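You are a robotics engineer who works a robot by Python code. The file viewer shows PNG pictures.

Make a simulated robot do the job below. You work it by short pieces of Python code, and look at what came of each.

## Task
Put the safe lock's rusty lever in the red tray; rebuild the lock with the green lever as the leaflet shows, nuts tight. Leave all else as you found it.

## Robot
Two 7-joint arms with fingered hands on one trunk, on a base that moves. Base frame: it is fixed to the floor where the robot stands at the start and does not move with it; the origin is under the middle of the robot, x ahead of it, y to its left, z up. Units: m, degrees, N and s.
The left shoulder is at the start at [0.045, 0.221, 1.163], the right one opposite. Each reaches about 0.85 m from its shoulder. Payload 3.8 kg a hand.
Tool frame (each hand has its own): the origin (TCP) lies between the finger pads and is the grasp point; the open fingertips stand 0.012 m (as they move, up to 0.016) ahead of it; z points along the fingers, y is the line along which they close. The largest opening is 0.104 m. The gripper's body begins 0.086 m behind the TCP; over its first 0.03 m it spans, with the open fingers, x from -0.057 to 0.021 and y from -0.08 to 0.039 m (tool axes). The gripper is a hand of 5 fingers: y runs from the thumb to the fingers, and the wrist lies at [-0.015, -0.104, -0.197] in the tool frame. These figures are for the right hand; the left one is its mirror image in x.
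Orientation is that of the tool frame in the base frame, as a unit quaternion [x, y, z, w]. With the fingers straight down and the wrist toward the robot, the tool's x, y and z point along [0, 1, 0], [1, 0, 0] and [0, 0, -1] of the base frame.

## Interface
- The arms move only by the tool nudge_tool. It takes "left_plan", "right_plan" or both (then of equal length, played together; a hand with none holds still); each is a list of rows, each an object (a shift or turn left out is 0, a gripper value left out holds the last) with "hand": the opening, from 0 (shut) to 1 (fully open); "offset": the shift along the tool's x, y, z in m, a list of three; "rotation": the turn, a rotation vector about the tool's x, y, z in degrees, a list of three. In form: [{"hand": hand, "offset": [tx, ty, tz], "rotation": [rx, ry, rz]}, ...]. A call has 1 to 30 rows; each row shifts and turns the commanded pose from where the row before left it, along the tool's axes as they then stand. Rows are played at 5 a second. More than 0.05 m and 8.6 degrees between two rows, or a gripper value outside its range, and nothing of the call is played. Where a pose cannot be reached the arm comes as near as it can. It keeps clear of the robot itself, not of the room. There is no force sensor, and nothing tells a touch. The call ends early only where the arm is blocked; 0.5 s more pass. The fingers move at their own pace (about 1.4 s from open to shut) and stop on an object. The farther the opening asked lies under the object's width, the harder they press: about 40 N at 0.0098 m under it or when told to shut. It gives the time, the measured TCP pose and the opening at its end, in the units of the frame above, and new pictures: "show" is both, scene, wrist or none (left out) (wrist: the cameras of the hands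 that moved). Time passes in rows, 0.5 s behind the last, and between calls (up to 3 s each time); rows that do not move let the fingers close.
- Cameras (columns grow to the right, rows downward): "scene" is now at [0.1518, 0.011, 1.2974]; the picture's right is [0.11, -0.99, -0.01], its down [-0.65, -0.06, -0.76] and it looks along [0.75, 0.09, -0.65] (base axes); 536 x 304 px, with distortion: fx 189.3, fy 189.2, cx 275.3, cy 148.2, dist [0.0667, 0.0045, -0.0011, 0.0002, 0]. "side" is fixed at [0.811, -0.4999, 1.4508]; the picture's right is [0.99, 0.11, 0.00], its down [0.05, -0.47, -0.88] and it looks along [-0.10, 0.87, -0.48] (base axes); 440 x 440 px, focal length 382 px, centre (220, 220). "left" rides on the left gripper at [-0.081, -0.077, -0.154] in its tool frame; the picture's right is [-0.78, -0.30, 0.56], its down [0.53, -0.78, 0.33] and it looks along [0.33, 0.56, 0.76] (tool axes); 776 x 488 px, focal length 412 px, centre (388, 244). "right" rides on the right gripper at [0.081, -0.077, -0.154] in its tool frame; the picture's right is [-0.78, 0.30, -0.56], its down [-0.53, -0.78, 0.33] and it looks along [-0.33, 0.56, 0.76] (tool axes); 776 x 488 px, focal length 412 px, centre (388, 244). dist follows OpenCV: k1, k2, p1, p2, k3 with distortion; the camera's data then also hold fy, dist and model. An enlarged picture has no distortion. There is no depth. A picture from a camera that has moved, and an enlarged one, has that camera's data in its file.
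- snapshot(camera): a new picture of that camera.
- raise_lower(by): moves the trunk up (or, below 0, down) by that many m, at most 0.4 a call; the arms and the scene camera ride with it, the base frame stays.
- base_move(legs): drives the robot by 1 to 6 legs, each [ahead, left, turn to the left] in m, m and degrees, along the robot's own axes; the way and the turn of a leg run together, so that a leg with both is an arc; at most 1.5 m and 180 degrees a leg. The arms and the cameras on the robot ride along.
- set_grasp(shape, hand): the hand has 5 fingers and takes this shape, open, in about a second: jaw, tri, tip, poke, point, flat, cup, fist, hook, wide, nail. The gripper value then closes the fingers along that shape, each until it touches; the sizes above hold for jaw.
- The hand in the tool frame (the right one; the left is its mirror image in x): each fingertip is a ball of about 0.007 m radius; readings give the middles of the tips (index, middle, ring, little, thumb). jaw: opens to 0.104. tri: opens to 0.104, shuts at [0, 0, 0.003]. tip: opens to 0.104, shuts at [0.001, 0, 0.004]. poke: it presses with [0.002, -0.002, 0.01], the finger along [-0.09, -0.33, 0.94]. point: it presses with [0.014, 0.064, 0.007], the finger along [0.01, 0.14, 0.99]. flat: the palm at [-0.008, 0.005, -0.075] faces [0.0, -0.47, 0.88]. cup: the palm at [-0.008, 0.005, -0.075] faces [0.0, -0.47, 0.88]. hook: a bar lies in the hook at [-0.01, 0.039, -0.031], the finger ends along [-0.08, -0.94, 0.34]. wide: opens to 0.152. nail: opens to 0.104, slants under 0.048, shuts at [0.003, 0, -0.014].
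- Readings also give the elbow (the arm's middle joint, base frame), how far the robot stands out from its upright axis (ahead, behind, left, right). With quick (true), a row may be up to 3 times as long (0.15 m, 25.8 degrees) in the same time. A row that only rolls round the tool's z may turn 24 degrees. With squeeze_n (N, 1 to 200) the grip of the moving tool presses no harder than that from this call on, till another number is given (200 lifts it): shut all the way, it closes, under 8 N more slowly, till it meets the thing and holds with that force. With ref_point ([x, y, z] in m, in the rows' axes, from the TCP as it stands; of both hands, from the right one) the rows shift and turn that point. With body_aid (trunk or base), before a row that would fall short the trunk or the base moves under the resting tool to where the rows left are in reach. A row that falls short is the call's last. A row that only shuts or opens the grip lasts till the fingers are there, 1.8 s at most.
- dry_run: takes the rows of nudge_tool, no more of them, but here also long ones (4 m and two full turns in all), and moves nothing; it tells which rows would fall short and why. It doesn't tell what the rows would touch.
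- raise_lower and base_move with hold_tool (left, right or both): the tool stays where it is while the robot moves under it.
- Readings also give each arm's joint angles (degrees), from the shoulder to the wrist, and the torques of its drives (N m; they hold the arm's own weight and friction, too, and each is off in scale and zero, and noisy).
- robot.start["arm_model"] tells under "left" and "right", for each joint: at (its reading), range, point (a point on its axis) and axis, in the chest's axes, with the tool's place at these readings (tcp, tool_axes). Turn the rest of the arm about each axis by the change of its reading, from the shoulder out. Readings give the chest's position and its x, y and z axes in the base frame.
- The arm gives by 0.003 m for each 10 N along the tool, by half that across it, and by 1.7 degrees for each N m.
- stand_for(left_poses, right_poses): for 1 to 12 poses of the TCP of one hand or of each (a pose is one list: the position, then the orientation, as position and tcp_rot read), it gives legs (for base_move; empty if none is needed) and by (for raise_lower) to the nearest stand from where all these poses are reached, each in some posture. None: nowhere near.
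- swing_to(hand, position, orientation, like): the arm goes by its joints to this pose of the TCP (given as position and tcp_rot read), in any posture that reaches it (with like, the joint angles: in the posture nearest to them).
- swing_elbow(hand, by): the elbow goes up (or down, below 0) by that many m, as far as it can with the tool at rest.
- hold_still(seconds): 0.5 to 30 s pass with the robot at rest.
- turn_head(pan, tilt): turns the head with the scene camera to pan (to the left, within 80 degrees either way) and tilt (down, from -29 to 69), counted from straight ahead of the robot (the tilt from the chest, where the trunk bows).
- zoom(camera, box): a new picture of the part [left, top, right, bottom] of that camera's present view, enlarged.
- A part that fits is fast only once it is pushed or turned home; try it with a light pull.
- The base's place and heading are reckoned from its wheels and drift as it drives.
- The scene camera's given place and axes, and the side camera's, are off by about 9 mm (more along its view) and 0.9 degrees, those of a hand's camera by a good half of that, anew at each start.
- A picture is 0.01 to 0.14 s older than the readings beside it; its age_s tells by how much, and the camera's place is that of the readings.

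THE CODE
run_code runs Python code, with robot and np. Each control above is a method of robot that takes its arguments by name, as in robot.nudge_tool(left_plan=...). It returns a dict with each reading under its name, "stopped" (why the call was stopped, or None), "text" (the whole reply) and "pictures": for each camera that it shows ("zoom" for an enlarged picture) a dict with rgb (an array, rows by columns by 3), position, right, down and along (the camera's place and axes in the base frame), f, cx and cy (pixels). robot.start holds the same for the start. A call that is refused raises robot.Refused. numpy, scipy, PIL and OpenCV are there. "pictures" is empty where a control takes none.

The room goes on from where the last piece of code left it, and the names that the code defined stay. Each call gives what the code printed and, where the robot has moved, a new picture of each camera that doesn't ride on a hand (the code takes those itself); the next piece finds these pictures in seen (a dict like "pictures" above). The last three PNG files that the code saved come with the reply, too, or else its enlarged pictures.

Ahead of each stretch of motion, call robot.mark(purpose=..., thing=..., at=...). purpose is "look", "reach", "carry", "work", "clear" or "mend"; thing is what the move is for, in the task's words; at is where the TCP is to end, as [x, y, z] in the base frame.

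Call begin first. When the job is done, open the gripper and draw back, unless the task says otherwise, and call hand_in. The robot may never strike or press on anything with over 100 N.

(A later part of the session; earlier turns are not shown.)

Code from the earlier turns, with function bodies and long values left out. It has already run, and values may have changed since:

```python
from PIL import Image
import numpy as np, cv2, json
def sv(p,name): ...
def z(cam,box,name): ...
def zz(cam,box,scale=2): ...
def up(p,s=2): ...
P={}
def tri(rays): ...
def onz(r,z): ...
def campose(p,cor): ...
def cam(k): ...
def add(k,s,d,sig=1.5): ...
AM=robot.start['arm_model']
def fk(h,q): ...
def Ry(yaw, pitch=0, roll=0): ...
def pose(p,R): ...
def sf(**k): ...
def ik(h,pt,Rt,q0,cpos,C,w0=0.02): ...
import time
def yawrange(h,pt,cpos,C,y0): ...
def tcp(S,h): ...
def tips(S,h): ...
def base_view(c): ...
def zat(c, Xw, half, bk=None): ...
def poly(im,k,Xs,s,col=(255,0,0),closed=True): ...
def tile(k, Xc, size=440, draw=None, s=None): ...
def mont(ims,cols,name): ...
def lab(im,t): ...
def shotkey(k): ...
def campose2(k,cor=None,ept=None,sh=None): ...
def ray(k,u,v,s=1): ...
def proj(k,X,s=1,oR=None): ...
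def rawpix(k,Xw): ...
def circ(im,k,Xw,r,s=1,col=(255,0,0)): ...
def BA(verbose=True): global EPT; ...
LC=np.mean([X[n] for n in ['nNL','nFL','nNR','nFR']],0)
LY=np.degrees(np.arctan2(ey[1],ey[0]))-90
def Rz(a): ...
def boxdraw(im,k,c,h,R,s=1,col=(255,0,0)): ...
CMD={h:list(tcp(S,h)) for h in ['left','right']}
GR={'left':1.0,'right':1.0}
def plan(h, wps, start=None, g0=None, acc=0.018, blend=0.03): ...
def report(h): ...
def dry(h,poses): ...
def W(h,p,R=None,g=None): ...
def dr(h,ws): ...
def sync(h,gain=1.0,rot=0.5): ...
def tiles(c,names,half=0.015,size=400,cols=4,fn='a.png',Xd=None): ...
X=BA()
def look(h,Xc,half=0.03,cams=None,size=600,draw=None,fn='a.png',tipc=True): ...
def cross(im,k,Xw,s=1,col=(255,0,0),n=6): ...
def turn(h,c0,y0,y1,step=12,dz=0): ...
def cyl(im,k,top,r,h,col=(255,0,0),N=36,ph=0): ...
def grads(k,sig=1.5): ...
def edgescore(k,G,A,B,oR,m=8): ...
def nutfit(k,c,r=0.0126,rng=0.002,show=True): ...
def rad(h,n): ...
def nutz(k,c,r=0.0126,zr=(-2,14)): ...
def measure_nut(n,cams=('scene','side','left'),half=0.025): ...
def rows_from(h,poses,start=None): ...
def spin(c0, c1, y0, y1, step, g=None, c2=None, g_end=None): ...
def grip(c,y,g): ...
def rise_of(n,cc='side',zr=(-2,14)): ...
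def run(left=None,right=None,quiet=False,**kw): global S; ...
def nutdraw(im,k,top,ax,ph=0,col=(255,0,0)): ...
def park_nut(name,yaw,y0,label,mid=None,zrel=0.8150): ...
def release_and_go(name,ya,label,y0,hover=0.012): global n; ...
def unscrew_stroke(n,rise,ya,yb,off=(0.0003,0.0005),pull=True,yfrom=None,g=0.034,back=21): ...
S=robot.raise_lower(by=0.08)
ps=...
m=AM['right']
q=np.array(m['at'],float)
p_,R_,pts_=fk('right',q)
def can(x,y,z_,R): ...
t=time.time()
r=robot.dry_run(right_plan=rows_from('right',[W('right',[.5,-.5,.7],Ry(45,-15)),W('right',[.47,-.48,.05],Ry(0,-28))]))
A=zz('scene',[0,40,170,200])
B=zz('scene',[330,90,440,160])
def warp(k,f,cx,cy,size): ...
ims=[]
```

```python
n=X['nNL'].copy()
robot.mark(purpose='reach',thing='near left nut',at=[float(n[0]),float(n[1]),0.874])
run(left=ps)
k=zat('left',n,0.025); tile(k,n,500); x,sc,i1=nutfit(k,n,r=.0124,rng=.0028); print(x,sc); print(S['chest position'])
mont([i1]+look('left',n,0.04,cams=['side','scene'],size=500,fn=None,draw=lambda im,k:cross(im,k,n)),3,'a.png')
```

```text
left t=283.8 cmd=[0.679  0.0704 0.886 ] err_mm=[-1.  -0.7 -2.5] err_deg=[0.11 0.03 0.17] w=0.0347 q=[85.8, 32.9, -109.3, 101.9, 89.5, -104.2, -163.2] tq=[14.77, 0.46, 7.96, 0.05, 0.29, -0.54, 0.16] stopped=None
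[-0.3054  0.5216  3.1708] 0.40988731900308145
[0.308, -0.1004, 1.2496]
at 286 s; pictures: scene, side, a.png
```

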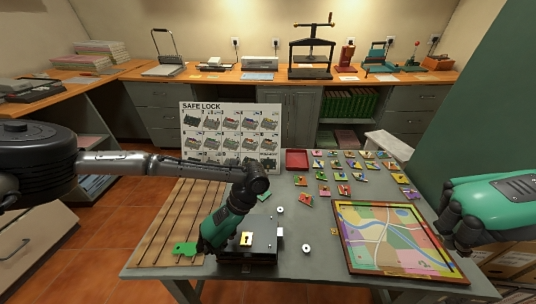

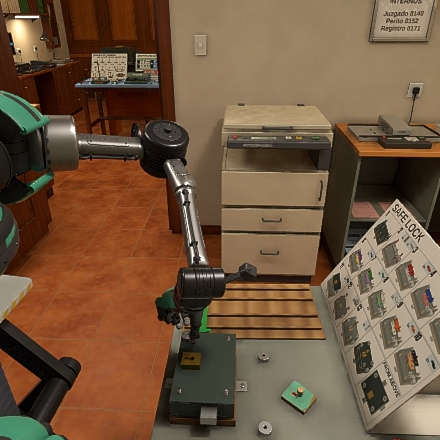

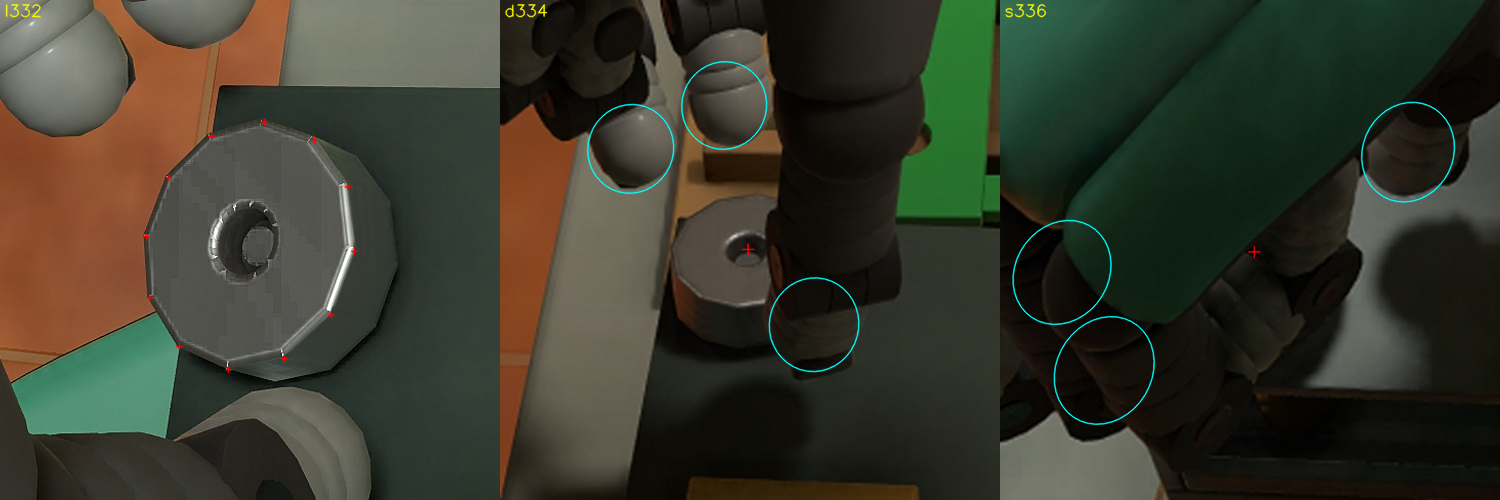

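```python
sync('left',0.6,0.0)
robot.mark(purpose='work',thing='near left nut',at=[float(n[0]),float(n[1]),0.874])
c=np.array([n[0],n[1]+.001,0.8742])
run(left=plan('left',[(c,None,0.032,0.006)])+grip(c,-235,0.0),squeeze_n=9); rad('left',n)
c1=np.array([n[0]+.0003,n[1]+.0005,0.8743])
run(left=turn('left',c1,-235,-215,step=8)[:-1]+spin(None,c1,-218.333333,45,16)); rad('left',n)
x,sc,im=rise_of(n); print('rise',x,sc)
k=zat('left',n,0.025); tile(k,n,500); x,sc,i1=nutfit(k,n+[0,0,.00075],r=.0124,rng=.0024); print(x,sc)
mont([im,i1],2,'a.png')
```

```text
left t=287.3 cmd=[0.6787 0.0709 0.8742] err_mm=[0.6 0.1 0.5] err_deg=[0.11 0.03 0.17] w=0.0189 q=[84.7, 32.6, -109.8, 101.0, 88.5, -103.3, -163.5] tq=[14.06, 0.62, 7.74, -0.17, 0.13, -0.6, 0.19] stopped=None
radii [18.5 17.8 17.1] z rel top [-3.1 -3.2 -2.2]
left t=292.0 cmd=[0.679  0.0704 0.8743] err_mm=[-1.5 -0.1  1.8] err_deg=[-0.24 -0.27  0.08] w=0.0168 q=[52.9, 49.7, -85.5, 129.2, 22.4, -106.5, 121.6] tq=[11.56, 1.74, 8.2, 2.95, -1.27, 0.1, 0.37] stopped=None
radii [16.7 16.6 16.7] z rel top [-1.7 -1.1 -0.6]
rise [ 0.6092  4.8704 -0.2058 -0.0151] 0.37771364114647005
[-0.7382  0.4773  8.0524] 0.3939354837309434
at 293 s; pictures: scene, side, a.png
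```

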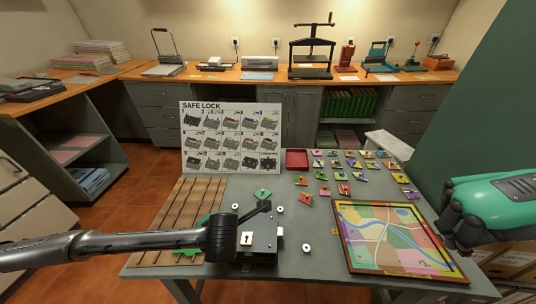

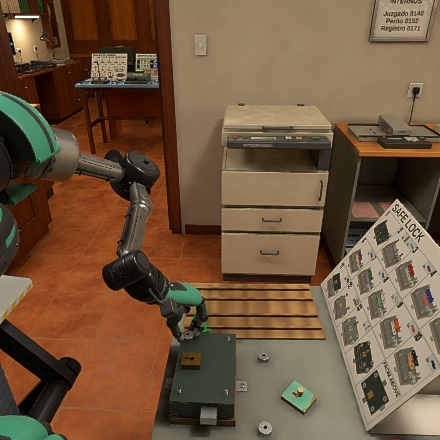

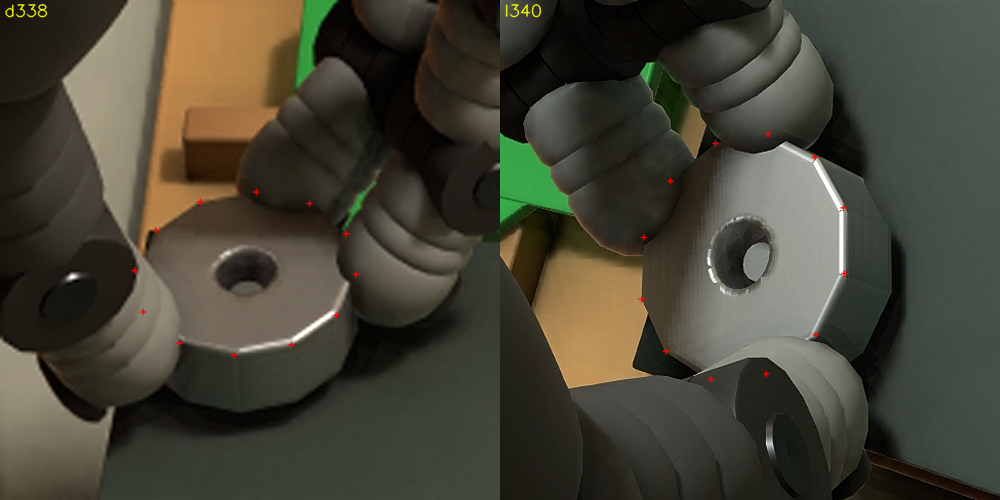

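```python
sync('left',0.45,0.0)
ims=[]; rise=0.75; last=0.61
for i in range(3):
    unscrew_stroke(n,rise,-235,45,pull=(i==2)); rad('left',n); rise+=0.77
    x,sc,im=rise_of(n); print('rise',x,sc); ims.append(im)
    if x[0]-last<0.5: break
    last=x[0]
mont(ims+look('left',n,0.03,cams=['left'],size=500,fn=None,tipc=False),4,'a.png')
```

```text
left t=300.8 cmd=[0.679  0.0704 0.8748] err_mm=[-0.2 -1.  -1. ] err_deg=[-0.18 -0.18  0.38] w=0.0191 q=[88.2, 31.5, -113.5, 101.0, 91.3, -100.8, -163.4] tq=[14.72, 0.7, 8.05, 0.2, 0.01, -0.31, 0.2] stopped=None
left t=305.2 cmd=[0.679  0.0704 0.8756] err_mm=[-0.1  1.  -0.7] err_deg=[-0.51 -0.04  0.33] w=0.0183 q=[58.0, 49.8, -90.4, 129.1, 25.4, -105.3, 124.5] tq=[12.46, 0.87, 9.38, 2.32, -2.05, 0.44, 0.5] stopped=None
radii [18.1 18.5 15.8] z rel top [-3.3 -3.1 -1.6]
rise [ 1.3879  3.9027 -0.2414 -0.0598] 0.36522318451095936
left t=312.3 cmd=[0.679  0.0704 0.8755] err_mm=[ 2.6 -1.   0.3] err_deg=[ 0.03 -0.11  0.17] w=0.0183 q=[90.6, 30.3, -116.6, 100.6, 93.0, -98.7, -163.7] tq=[15.15, 0.4, 8.33, -0.16, 0.15, -0.29, 0.16] stopped=None
left t=316.7 cmd=[0.679  0.0704 0.8763] err_mm=[-0.3  0.3  0.3] err_deg=[-0.01 -0.62  0.33] w=0.0173 q=[62.1, 49.5, -94.4, 129.2, 27.0, -104.9, 126.9] tq=[11.34, 2.88, 8.09, 1.62, -1.24, -0.61, 0.27] stopped=None
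radii [15.9 17.8 17.1] z rel top [-1.7 -0.6 -0.1]
rise [ 2.1546  9.6922 -0.1104  0.0103] 0.3776162901485061
left t=323.9 cmd=[0.679  0.0704 0.8763] err_mm=[-0.2  0.7  0. ] err_deg=[-0.07  0.22  0.38] w=0.018 q=[91.5, 30.2, -117.3, 100.8, 94.0, -98.2, -163.8] tq=[14.78, 0.07, 8.32, -0.57, 0.07, -0.21, 0.15] stopped=None
left t=328.3 cmd=[0.679  0.0704 0.8795] err_mm=[ 0.8 -0.6  0.1] err_deg=[-0.39 -0.34  0.44] w=0.0176 q=[63.6, 49.7, -95.4, 129.5, 28.1, -104.5, 127.5] tq=[11.14, 2.25, 8.23, 2.87, -1.15, -0.31, 0.23] stopped=None
radii [17.8 17.6 16.6] z rel top [2.5 1.6 2.9]
rise [ 5.0935 21.1532  0.5854  0.0887] 0.3502530927878719
at 330 s; pictures: scene, side, a.png
```

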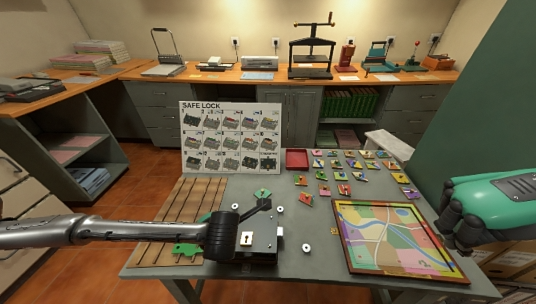

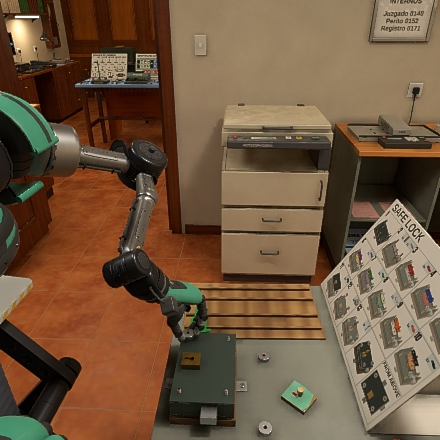

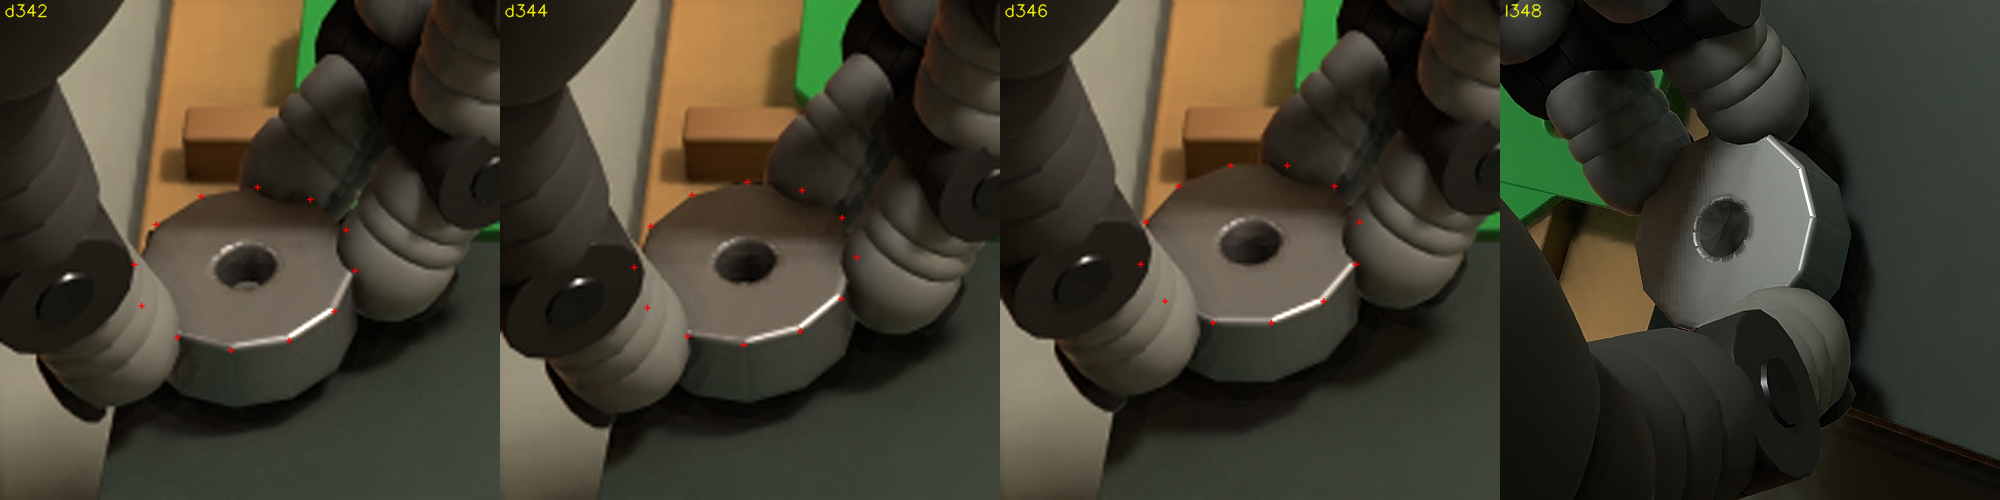

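```python
park_nut('nNL',-40,45,'near left nut',mid=[0.885,0.092,0.90],zrel=0.8150);
```

```text
left t=334.0 cmd=[0.89  0.092 0.815] err_mm=[ 1.5  0.6 -0.1] err_deg=[ 0.1  -0.21  0.16] w=0.0185 q=[71.2, 45.1, -97.6, 74.9, 88.7, -27.5, -12.8] tq=[15.76, 1.84, 9.4, 0.11, 0.17, 0.72, 0.15] stopped=None
at 334 s; pictures: scene, side, a.png
```

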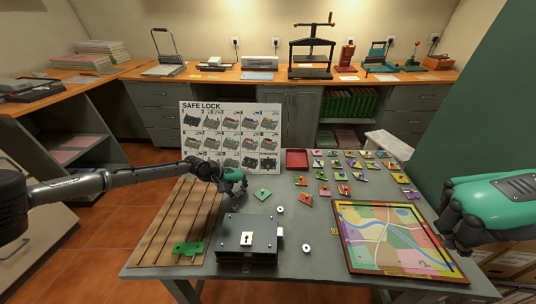

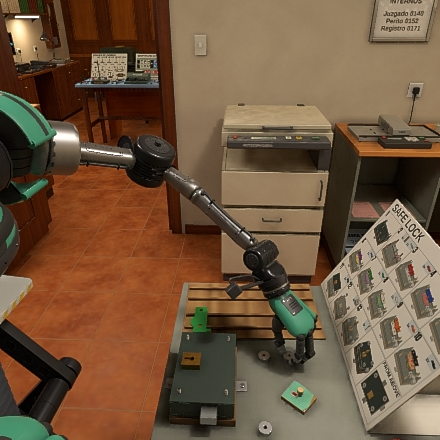

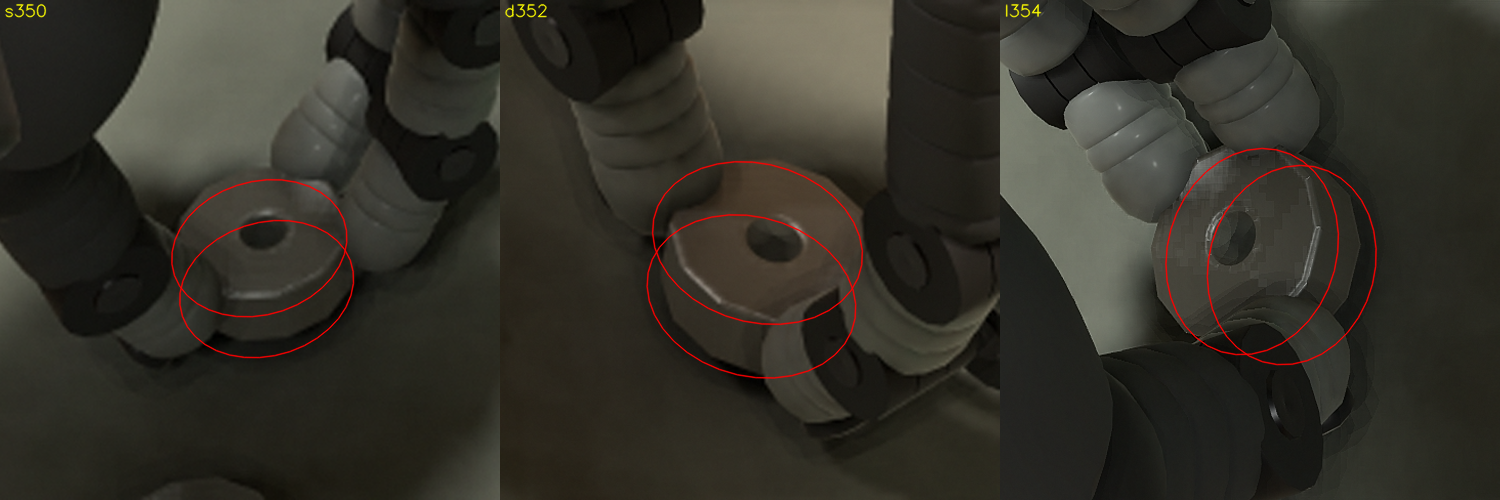

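```python
ims=[]
bk=base_view('side')
for nm in ['nNL','nFL','nNR','nFR']:
    m=X[nm]-[0,0,.007]; k=zat('side',m,0.012,bk); im=tile(k,m,400); cyl(im,k,X[nm]-[0,0,.003],.0025,.0096); ims.append(lab(im,k+nm))
bk=base_view('scene')
for nm in ['nNL','nFL','nNR','nFR']:
    m=X[nm]-[0,0,.007]; k=zat('scene',m,0.014,bk); im=tile(k,m,400); cyl(im,k,X[nm]-[0,0,.003],.0025,.0096); ims.append(lab(im,k+nm))
mont(ims,4,'b.png')
ESC=np.array([0.6973,0.0067,0.8758])
c=CMD['left'][0]+[0,0,-0.0012]
robot.mark(purpose='clear',thing='near left nut',at=c.tolist())
run(left=[W('left',c,None,0.0),W('left',c,None,0.034)])
robot.mark(purpose='reach',thing='cover',at=[0.6973,0.0067,0.874])
run(left=plan('left',[(c+[0,0,.03],None,0.034,0.02),([.86,.08,.905],Ry(-25),0.04),(ESC+[0,0,.035],Ry(LY),0.048),(ESC+[0,0,.012],Ry(LY),0.048,0.012)],blend=0.02))
def escdraw(im,k): boxdraw(im,k,ESC-[0,0,.00725],np.array([.0175,.0145,.00725]),Rz(LY))
look('left',ESC,0.04,draw=escdraw);
```

```text
left t=338.8 cmd=[0.89   0.092  0.8138] err_mm=[1.1 1.7 0.1] err_deg=[ 0.1  -0.21  0.16] w=0.0331 q=[71.0, 45.1, -97.5, 74.6, 88.9, -27.4, -13.2] tq=[16.02, 2.14, 8.9, 0.33, 0.08, 0.67, 0.17] stopped=None
left t=341.5 cmd=[0.6973 0.0067 0.8878] err_mm=[ 1.5 -1.6  0.7] err_deg=[-0.16 -0.01  0.35] w=0.0469 q=[70.2, 50.9, -100.7, 131.3, 22.5, -80.5, 95.8] tq=[11.05, 1.53, 7.63, 2.75, -0.83, 0.04, 0.13] stopped=None
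at 342 s; pictures: scene, side, b.png, a.png
```

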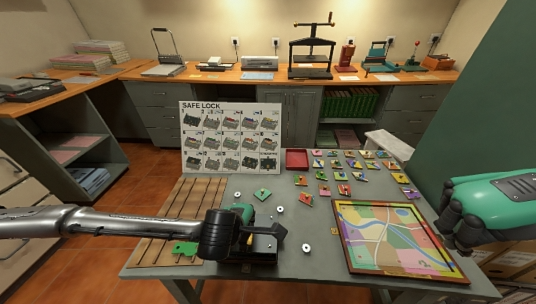

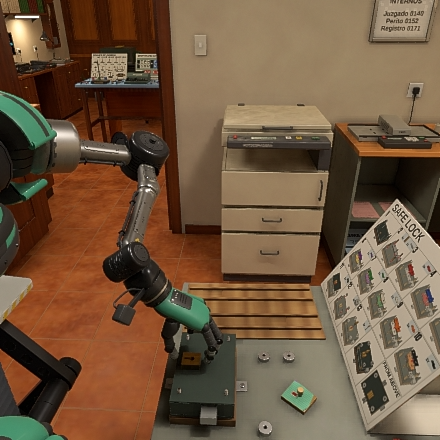

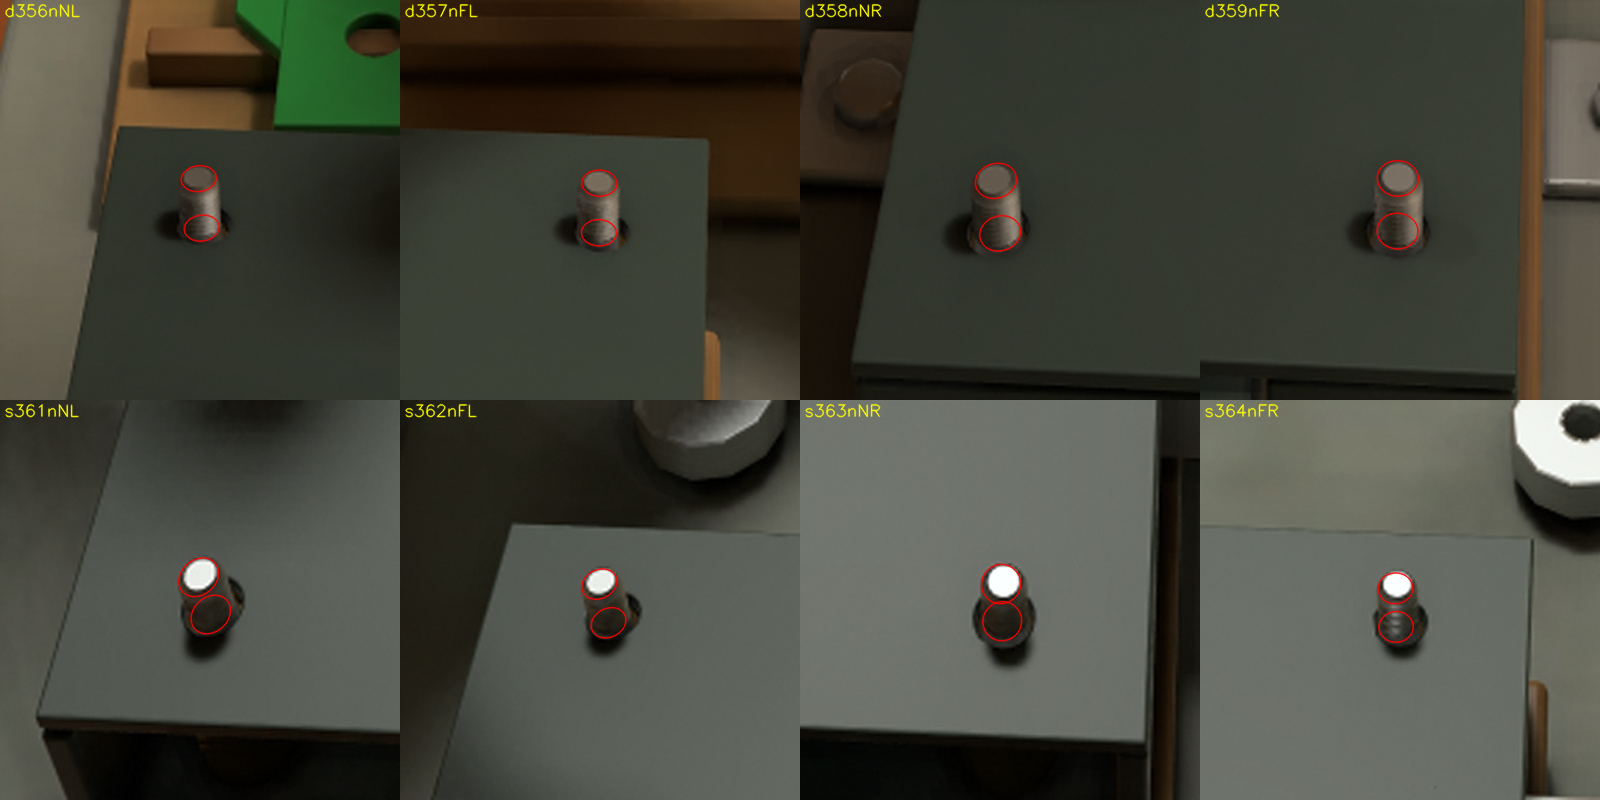

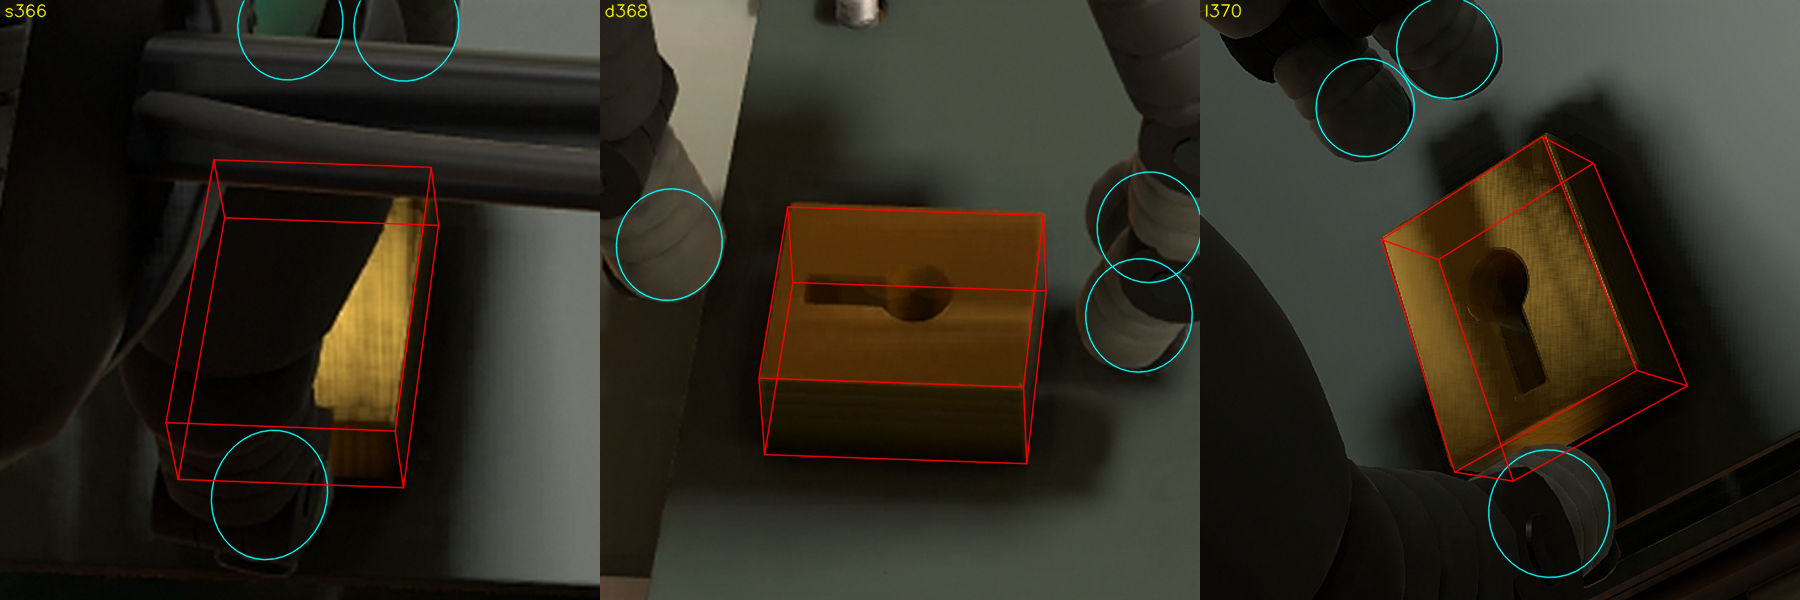

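```python
sync('left',0.5,0.3)
c=np.array([ESC[0]+.0003,ESC[1],0.8737])
run(left=plan('left',[(c,Ry(LY),0.044,0.006)])+grip(c,LY,0.0),squeeze_n=14)
print(S['left_fingertips']); T0=np.array(S['left_joint torques'])
i1=look('left',ESC,0.04,cams=['side','left'],draw=escdraw,fn=None,tipc=False)
robot.mark(purpose='carry',thing='cover',at=[0.6973,0.0067,0.892])
run(left=plan('left',[(c+[0,0,.018],None,None,0.004)]))
print(S['left_fingertips'],np.array(S['left_joint torques'])-T0)
COVC=LC.copy(); COVC[2]=0.8613
def covdraw(im,k,d=np.zeros(3),R=None,col=(255,0,0)):
    R=Rz(LY) if R is None else R
    boxdraw(im,k,COVC+d-R@[0,0,.0015],np.array([.0567,.0828,.0015]),R,1,col); boxdraw(im,k,COVC+d+R@[-.0273,-.0005,.00725],np.array([.0175,.0145,.00725]),R,1,col)
LC=np.mean([X[n_] for n_ in ['nNL','nFL','nNR','nFR']],0); COVC=np.array([LC[0],LC[1],0.8613]); print(COVC)
i2=look('left',COVC+[0,0,.018],0.11,cams=['side','left'],draw=lambda im,k:covdraw(im,k,np.array([0,0,.018])),fn=None,tipc=False)
mont(i1+i2,2,'a.png')
```

```text
left t=346.5 cmd=[0.6976 0.0067 0.8737] err_mm=[1.1 0.8 0.5] err_deg=[-0.16 -0.01  0.35] w=0.0287 q=[68.6, 50.6, -101.5, 129.6, 20.4, -79.1, 96.3] tq=[10.65, 1.79, 7.64, 3.7, -0.78, 0.08, 0.18] stopped=None
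[[-0.0091, 0.0201, 0.0041], [0.0072, 0.0216, 0.0036], [0.0246, -0.0075, -0.0608], [0.0364, -0.008, -0.0669], [0.0002, -0.0243, 0.0024]]
left t=348.2 cmd=[0.6976 0.0067 0.8917] err_mm=[ 2.5  0.1 -1.1] err_deg=[-0.01  0.16  0.35] w=0.0278 q=[69.8, 51.4, -99.8, 131.6, 22.8, -80.7, 95.1] tq=[12.61, 1.13, 9.72, 4.07, -1.64, 0.01, 0.27] stopped=None
[[-0.0089, 0.0207, 0.005], [0.0088, 0.0214, 0.0043], [0.0252, -0.0044, -0.0662], [0.0368, -0.0059, -0.0699], [0.0002, -0.0243, 0.0024]] [ 1.96 -0.66  2.08  0.37 -0.86 -0.07  0.09]
[0.7247 0.0088 0.8613]
at 348 s; pictures: scene, side, a.png
```

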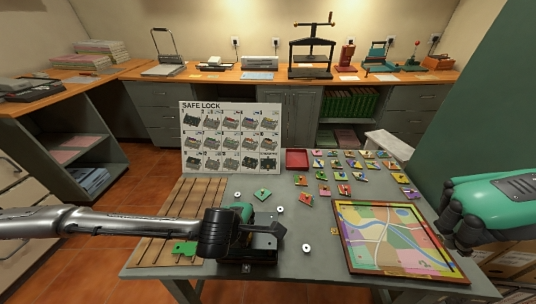

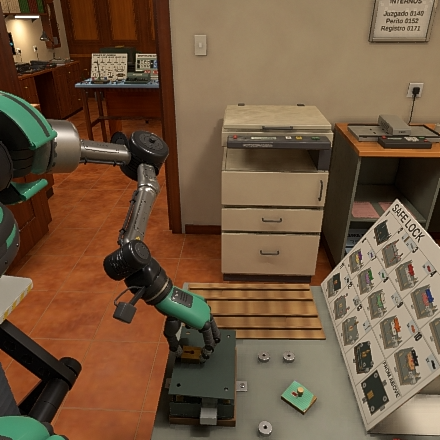

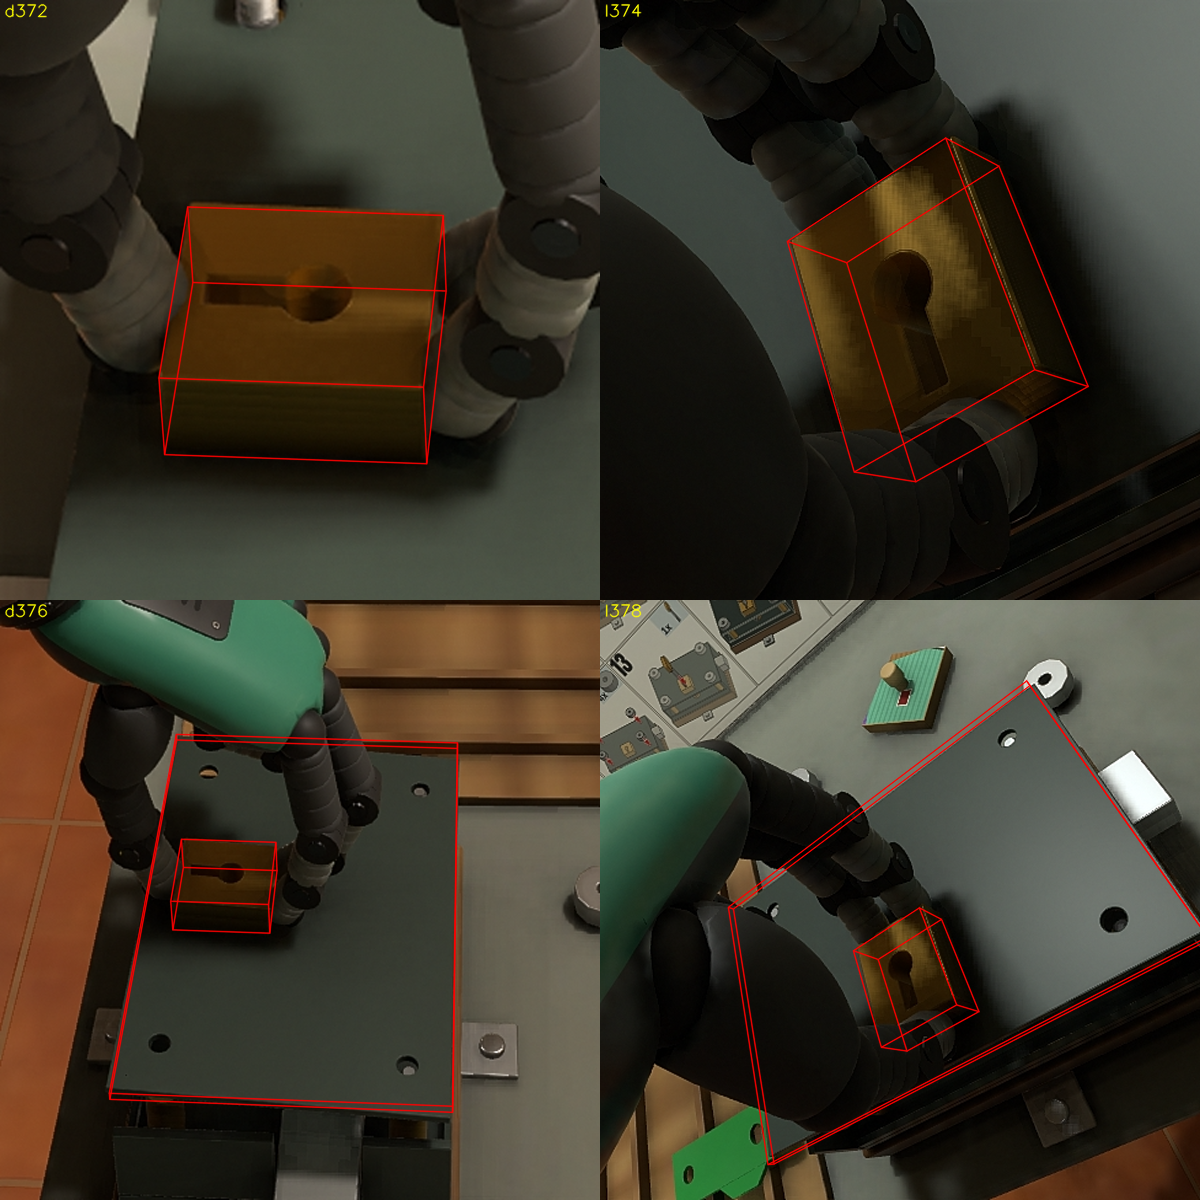

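```python
RY=5.7; CP=np.array([0.868,0.247,0.8305])
robot.mark(purpose='carry',thing='cover',at=CP.tolist())
c=CMD['left'][0].copy()
run(left=plan('left',[(c+[0,0,.018],None,None,0.012),([.80,.20,.912],Ry(RY),None,0.04),(CP+[0,0,.03],None,None,0.035),(CP,None,None,0.007)],blend=0.02))
print(S['left_fingertips'])
d=np.array([0.895,0.250,0.8176])-COVC
i1=look('left',COVC+d,0.11,cams=['side','left'],draw=lambda im,k:covdraw(im,k,d,Rz(RY)),fn='a.png',tipc=False)
LV=np.array([0.742,0.028,0.85])
i2=look('left',LV,0.065,cams=['scene','side'],size=800,fn='b.png',tipc=False)
```

```text
left t=352.1 cmd=[0.868  0.247  0.8305] err_mm=[2.1 1.3 0.2] err_deg=[-0.07 -0.25  0.14] w=0.0265 q=[71.8, 62.9, -99.1, 88.6, 43.6, -35.8, 60.1] tq=[13.41, 3.51, 9.83, 0.39, -0.47, 0.49, 0.26] stopped=None
[[-0.0078, 0.018, 0.0039], [0.0075, 0.0209, 0.0031], [0.0252, -0.0044, -0.0662], [0.0368, -0.0059, -0.0699], [0.0008, -0.0249, 0.0038]]
at 353 s; pictures: scene, side, a.png, b.png
```

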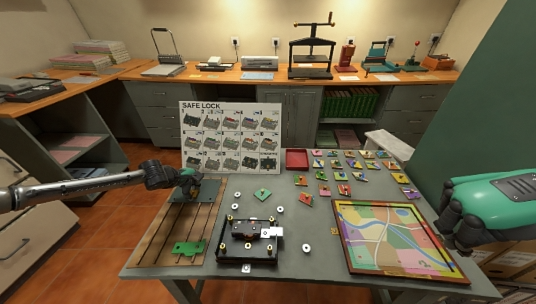

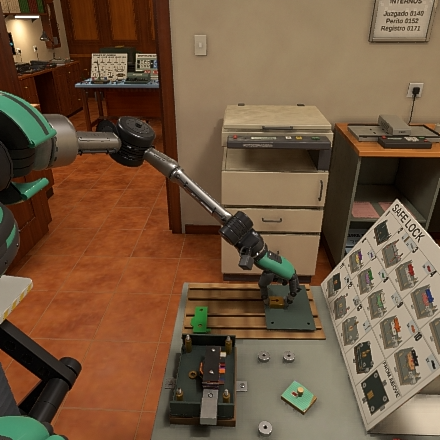

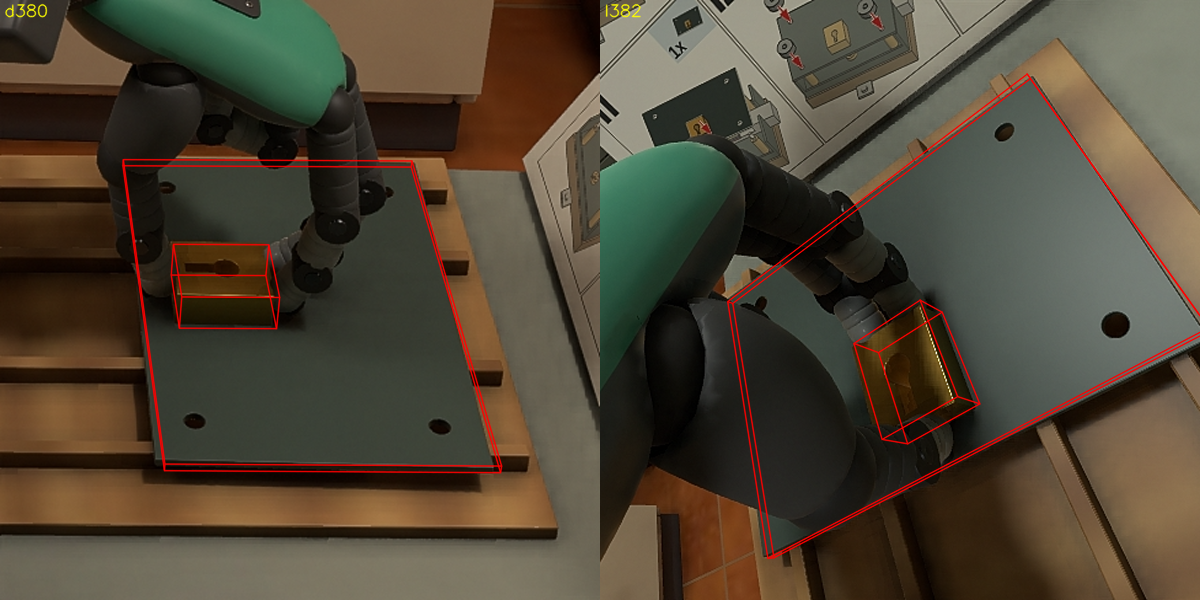

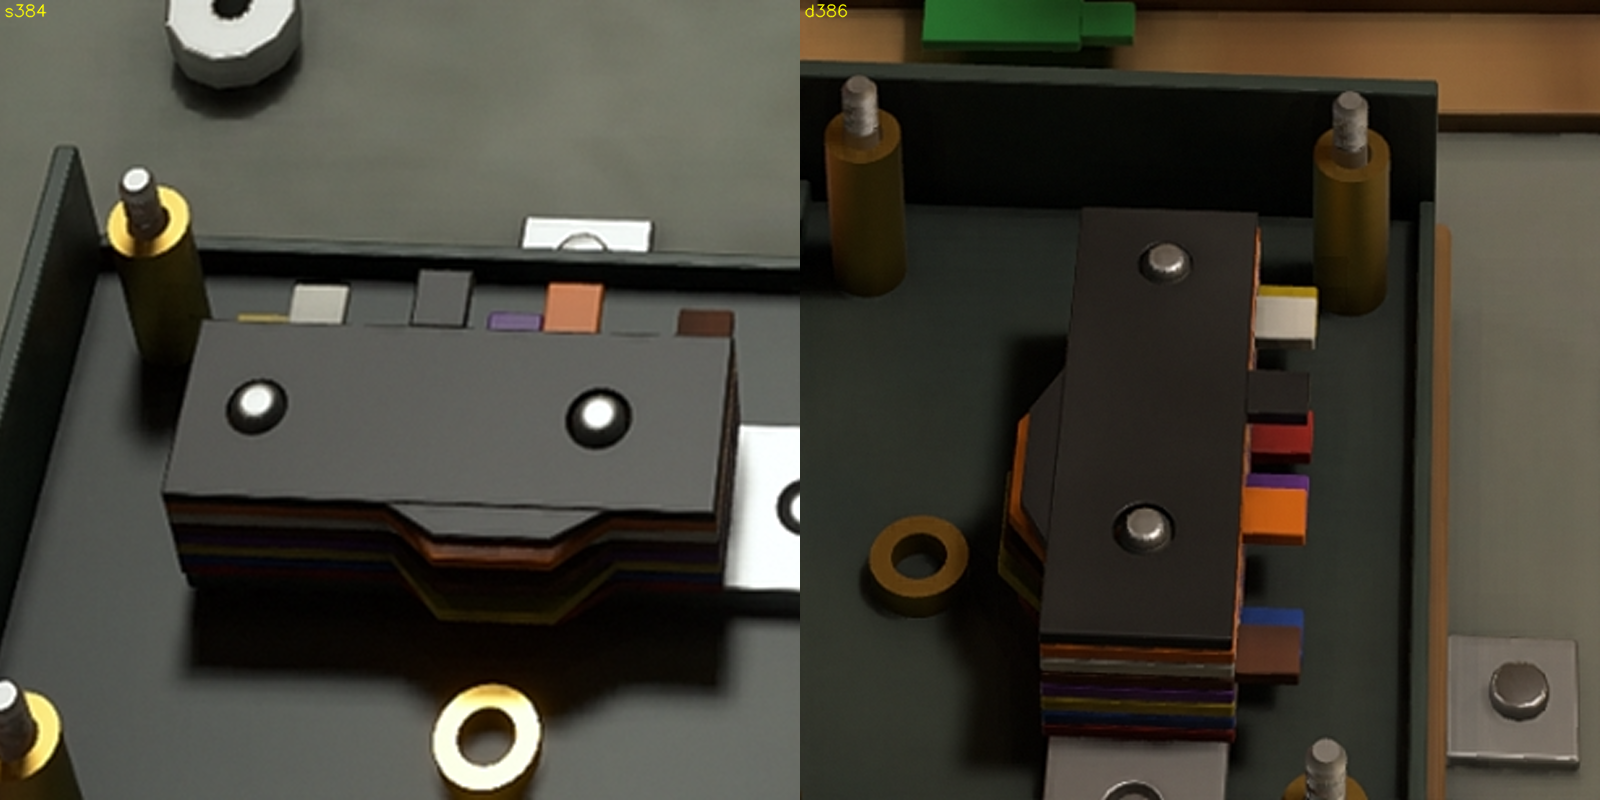

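```python
def L(p): return Rz(-LY)@(np.array(p)-[LC[0],LC[1],0])
def LW(p): return Rz(LY)@np.array(p,float)+[LC[0],LC[1],0]
prs={'pinL':((257,402),(365,257)),'pinR':((599,412),(345,522)),'bNL':((163,492),(284,209)),'bFL':((203,320),(458,213)),'bNR':((714,511),(241,632)),'bFR':((730,338),(432,637)),
'btabR':((472,271),(508,412)),'btabL':((420,269),(509,373)),'otabR':((603,285),(506,532)),'otabL':((549,283),(507,489)),'wtabR':((349,285),(516,336)),'wtabL':((296,284),(517,298)),'rtabR':((733,311),(500,672)),'rtabL':((681,310),(502,626)),
'studFL':((136,179),(550,102)),'studNL':((8,690),(59,86)),'ring':((487,737),(119,555)),'bel1':((438,535),(229,410)),'bel2':((560,539),(222,511))}
M={}
for nm,(a,b) in prs.items():
    p,e=tri([ray('s384',*a),ray('d386',*b)]); M[nm]=p; print(nm,p,L(p),np.round(e[0]*1000,2))
k=zat('side',LW([.018,-.027,.845]),0.022); im=tile(k,None,800); Image.fromarray(np.clip(im*1.8,0,255).astype(np.uint8)).save('a.png'); print(k)
```

```text
pinL [0.7339 0.0489 0.8588] [0.0118 0.0394 0.8588] 0.08
pinR [ 0.7377 -0.0048  0.8588] [ 0.012  -0.0145  0.8588] 0.03
bNL [0.7188 0.0597 0.8569] [-0.0026  0.0512  0.8569] 0.08
bFL [0.748  0.0619 0.8568] [0.0268 0.0514 0.8568] 0.16
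bNR [ 0.7244 -0.0252  0.857 ] [-0.0026 -0.034   0.857 ] 0.11
bFR [ 0.7535 -0.0229  0.8568] [ 0.0266 -0.0336  0.8568] 0.01
btabR [0.7607 0.0207 0.8572] [0.0367 0.0094 0.8572] 0.09
btabL [0.7602 0.0291 0.857 ] [0.0367 0.0178 0.857 ] 0.13
otabR [ 0.7624 -0.0003  0.8542] [ 0.037  -0.0116  0.8542] 0.23
otabL [0.7619 0.0084 0.8539] [ 0.037  -0.0029  0.8539] 0.02
wtabR [0.7599 0.0415 0.8513] [0.0373 0.0303 0.8513] 0.19
wtabL [0.7593 0.0502 0.8509] [0.0373 0.039  0.8509] 0.02
rtabR [ 0.7637 -0.0213  0.8481] [ 0.0369 -0.0326  0.8481] 0.16
rtabL [ 0.7631 -0.0127  0.8479] [ 0.0369 -0.0241  0.8479] 0.18
studFL [0.7626 0.075  0.8711] [0.0421 0.0635 0.8711] 0.16
studNL [0.6791 0.0687 0.8721] [-0.0415  0.0627  0.8721] 0.19
ring [0.6987 0.0068 0.8325] [-0.0261 -0.0004  0.8325] 0.04
bel1 [0.7161 0.016  0.8576] [-0.0082  0.0077  0.8576] 0.02
bel2 [ 0.7179 -0.0025  0.8563] [-0.0076 -0.0109  0.8563] 0.15
d388
at 355 s; pictures: a.png
```

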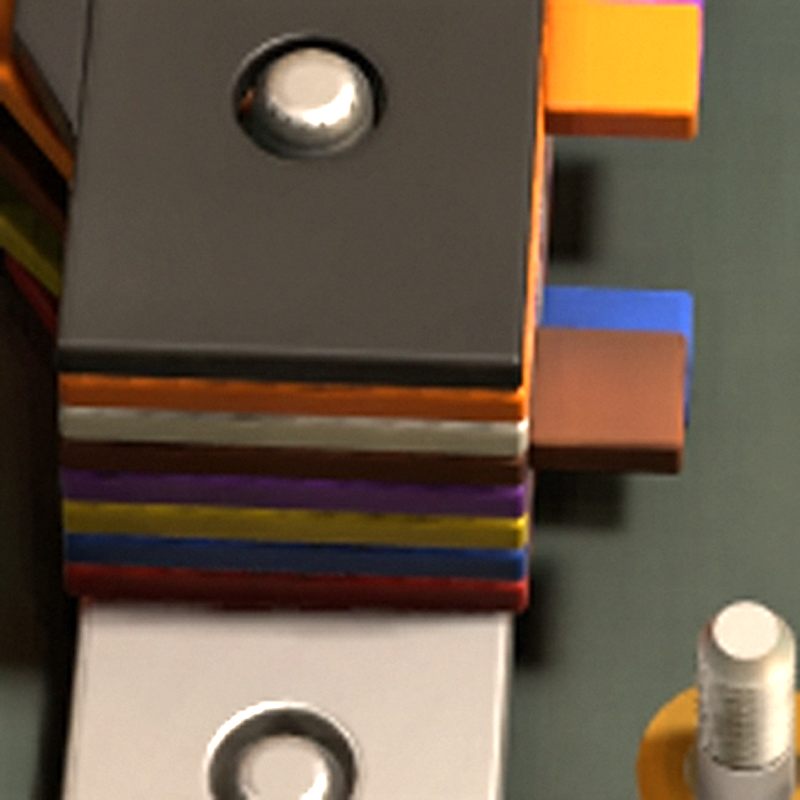

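```python
c=CMD['left'][0]+[0,0,-0.0005]; COVREST=(c.copy(),CMD['left'][1].copy(),tcp(S,'left'))
robot.mark(purpose='clear',thing='cover',at=c.tolist())
run(left=[W('left',c,None,0.0),W('left',c,None,0.046)])
def graspframe(a,b,z):
    # a: thumb contact, b: finger contact in the lock frame; returns TCP and yaw
    a=np.array(a);b=np.array(b); d=b-a; m=(a+b)/2
    return LW([m[0],m[1],z+0.0033]),LY+np.degrees(np.arctan2(d[1],d[0]+0.012))
gB,yB=graspframe((-0.003,0.0225),(0.037,0.0140),0.857-0.0008); print(gB,yB)
robot.mark(purpose='reach',thing='black lever',at=gB.tolist())
run(left=plan('left',[(c+[0,0,.03],None,0.05,0.02),([.80,.15,.91],None,0.07),(gB+[0,0,.045],Ry(yB),0.09)],blend=0.02))
S=robot.set_grasp(shape='tip',hand='left'); GR['left']=1.0
sync('left',0.5,0.3)
run(left=plan('left',[(gB+[0,0,.03],Ry(yB),0.06,0.004),(gB+[0,0,.008],Ry(yB),0.051,0.007)]))
print(S['left_fingertips'])
TAB={'black':(0.009,0.018),'orange':(-0.012,-0.003),'white':(0.030,0.039),'rusty':(-0.033,-0.024),'green':(-0.033,-0.024)}
BEL={'black':0.005,'orange':0.0075,'white':0.004,'rusty':0.008,'green':0.008}
def outline(nm):
    a,b=TAB[nm]; d=BEL[nm]
    return np.array([(-.003,.0515),(-.003,.017),(-.003-d,.008),(-.003-d,-.011),(-.003,-.020),(-.003,-.0338),(.027,-.0338),(.027,a),(.037,a),(.037,b),(.027,b),(.027,.0515)])
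def levdraw(im,k,nm,R,t,col=(255,0,0)):
    o=outline(nm); poly(im,k,np.column_stack([o,np.zeros(len(o))])@R.T+t,1,col)
    th=np.linspace(0,2*np.pi,24,endpoint=False)
    for y_,r_ in ((.0395,.0042),(-.0145,.0046)): poly(im,k,np.column_stack([.012+r_*np.cos(th),y_+r_*np.sin(th),0*th])@R.T+t,1,col)
def inlock(z_): return Rz(LY),np.array([LC[0],LC[1],z_])
look('left',LW([.015,.012,.857]),0.05,draw=lambda im,k:levdraw(im,k,'black',*inlock(.857)));
```

```text
left t=357.1 cmd=[0.868 0.247 0.83 ] err_mm=[ 0.6 -0.5 -1.3] err_deg=[ 0.01 -0.16  0.14] w=0.0457 q=[71.7, 62.6, -99.2, 88.4, 43.7, -35.8, 60.1] tq=[13.59, 3.2, 9.09, -0.06, -0.44, 0.4, 0.18] stopped=None
[0.7405 0.0282 0.8595] -5.497664798307845
left t=359.4 cmd=[0.7405 0.0282 0.9045] err_mm=[ 0.8 -0.6 -1.1] err_deg=[ 0.23 -0.25  0.07] w=0.0935 q=[74.2, 56.6, -98.8, 126.8, 29.0, -67.1, 80.4] tq=[11.02, 1.44, 8.33, 1.8, -0.88, 0.26, 0.22] stopped=None
left t=362.3 cmd=[0.7405 0.0282 0.8675] err_mm=[ 0.4 -0.2  0.8] err_deg=[ 0.24 -0.09  0.23] w=0.0542 q=[69.9, 54.8, -100.1, 123.0, 23.7, -64.3, 82.4] tq=[11.27, 2.36, 7.99, 2.74, -0.8, 0.08, 0.21] stopped=None
[[0.0003, 0.034, 0.0044], [0.0086, -0.004, -0.0471], [0.0249, -0.0071, -0.0549], [0.0358, -0.0081, -0.0621], [-0.0005, -0.0345, 0.0032]]
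at 363 s; pictures: scene, side, a.png
```

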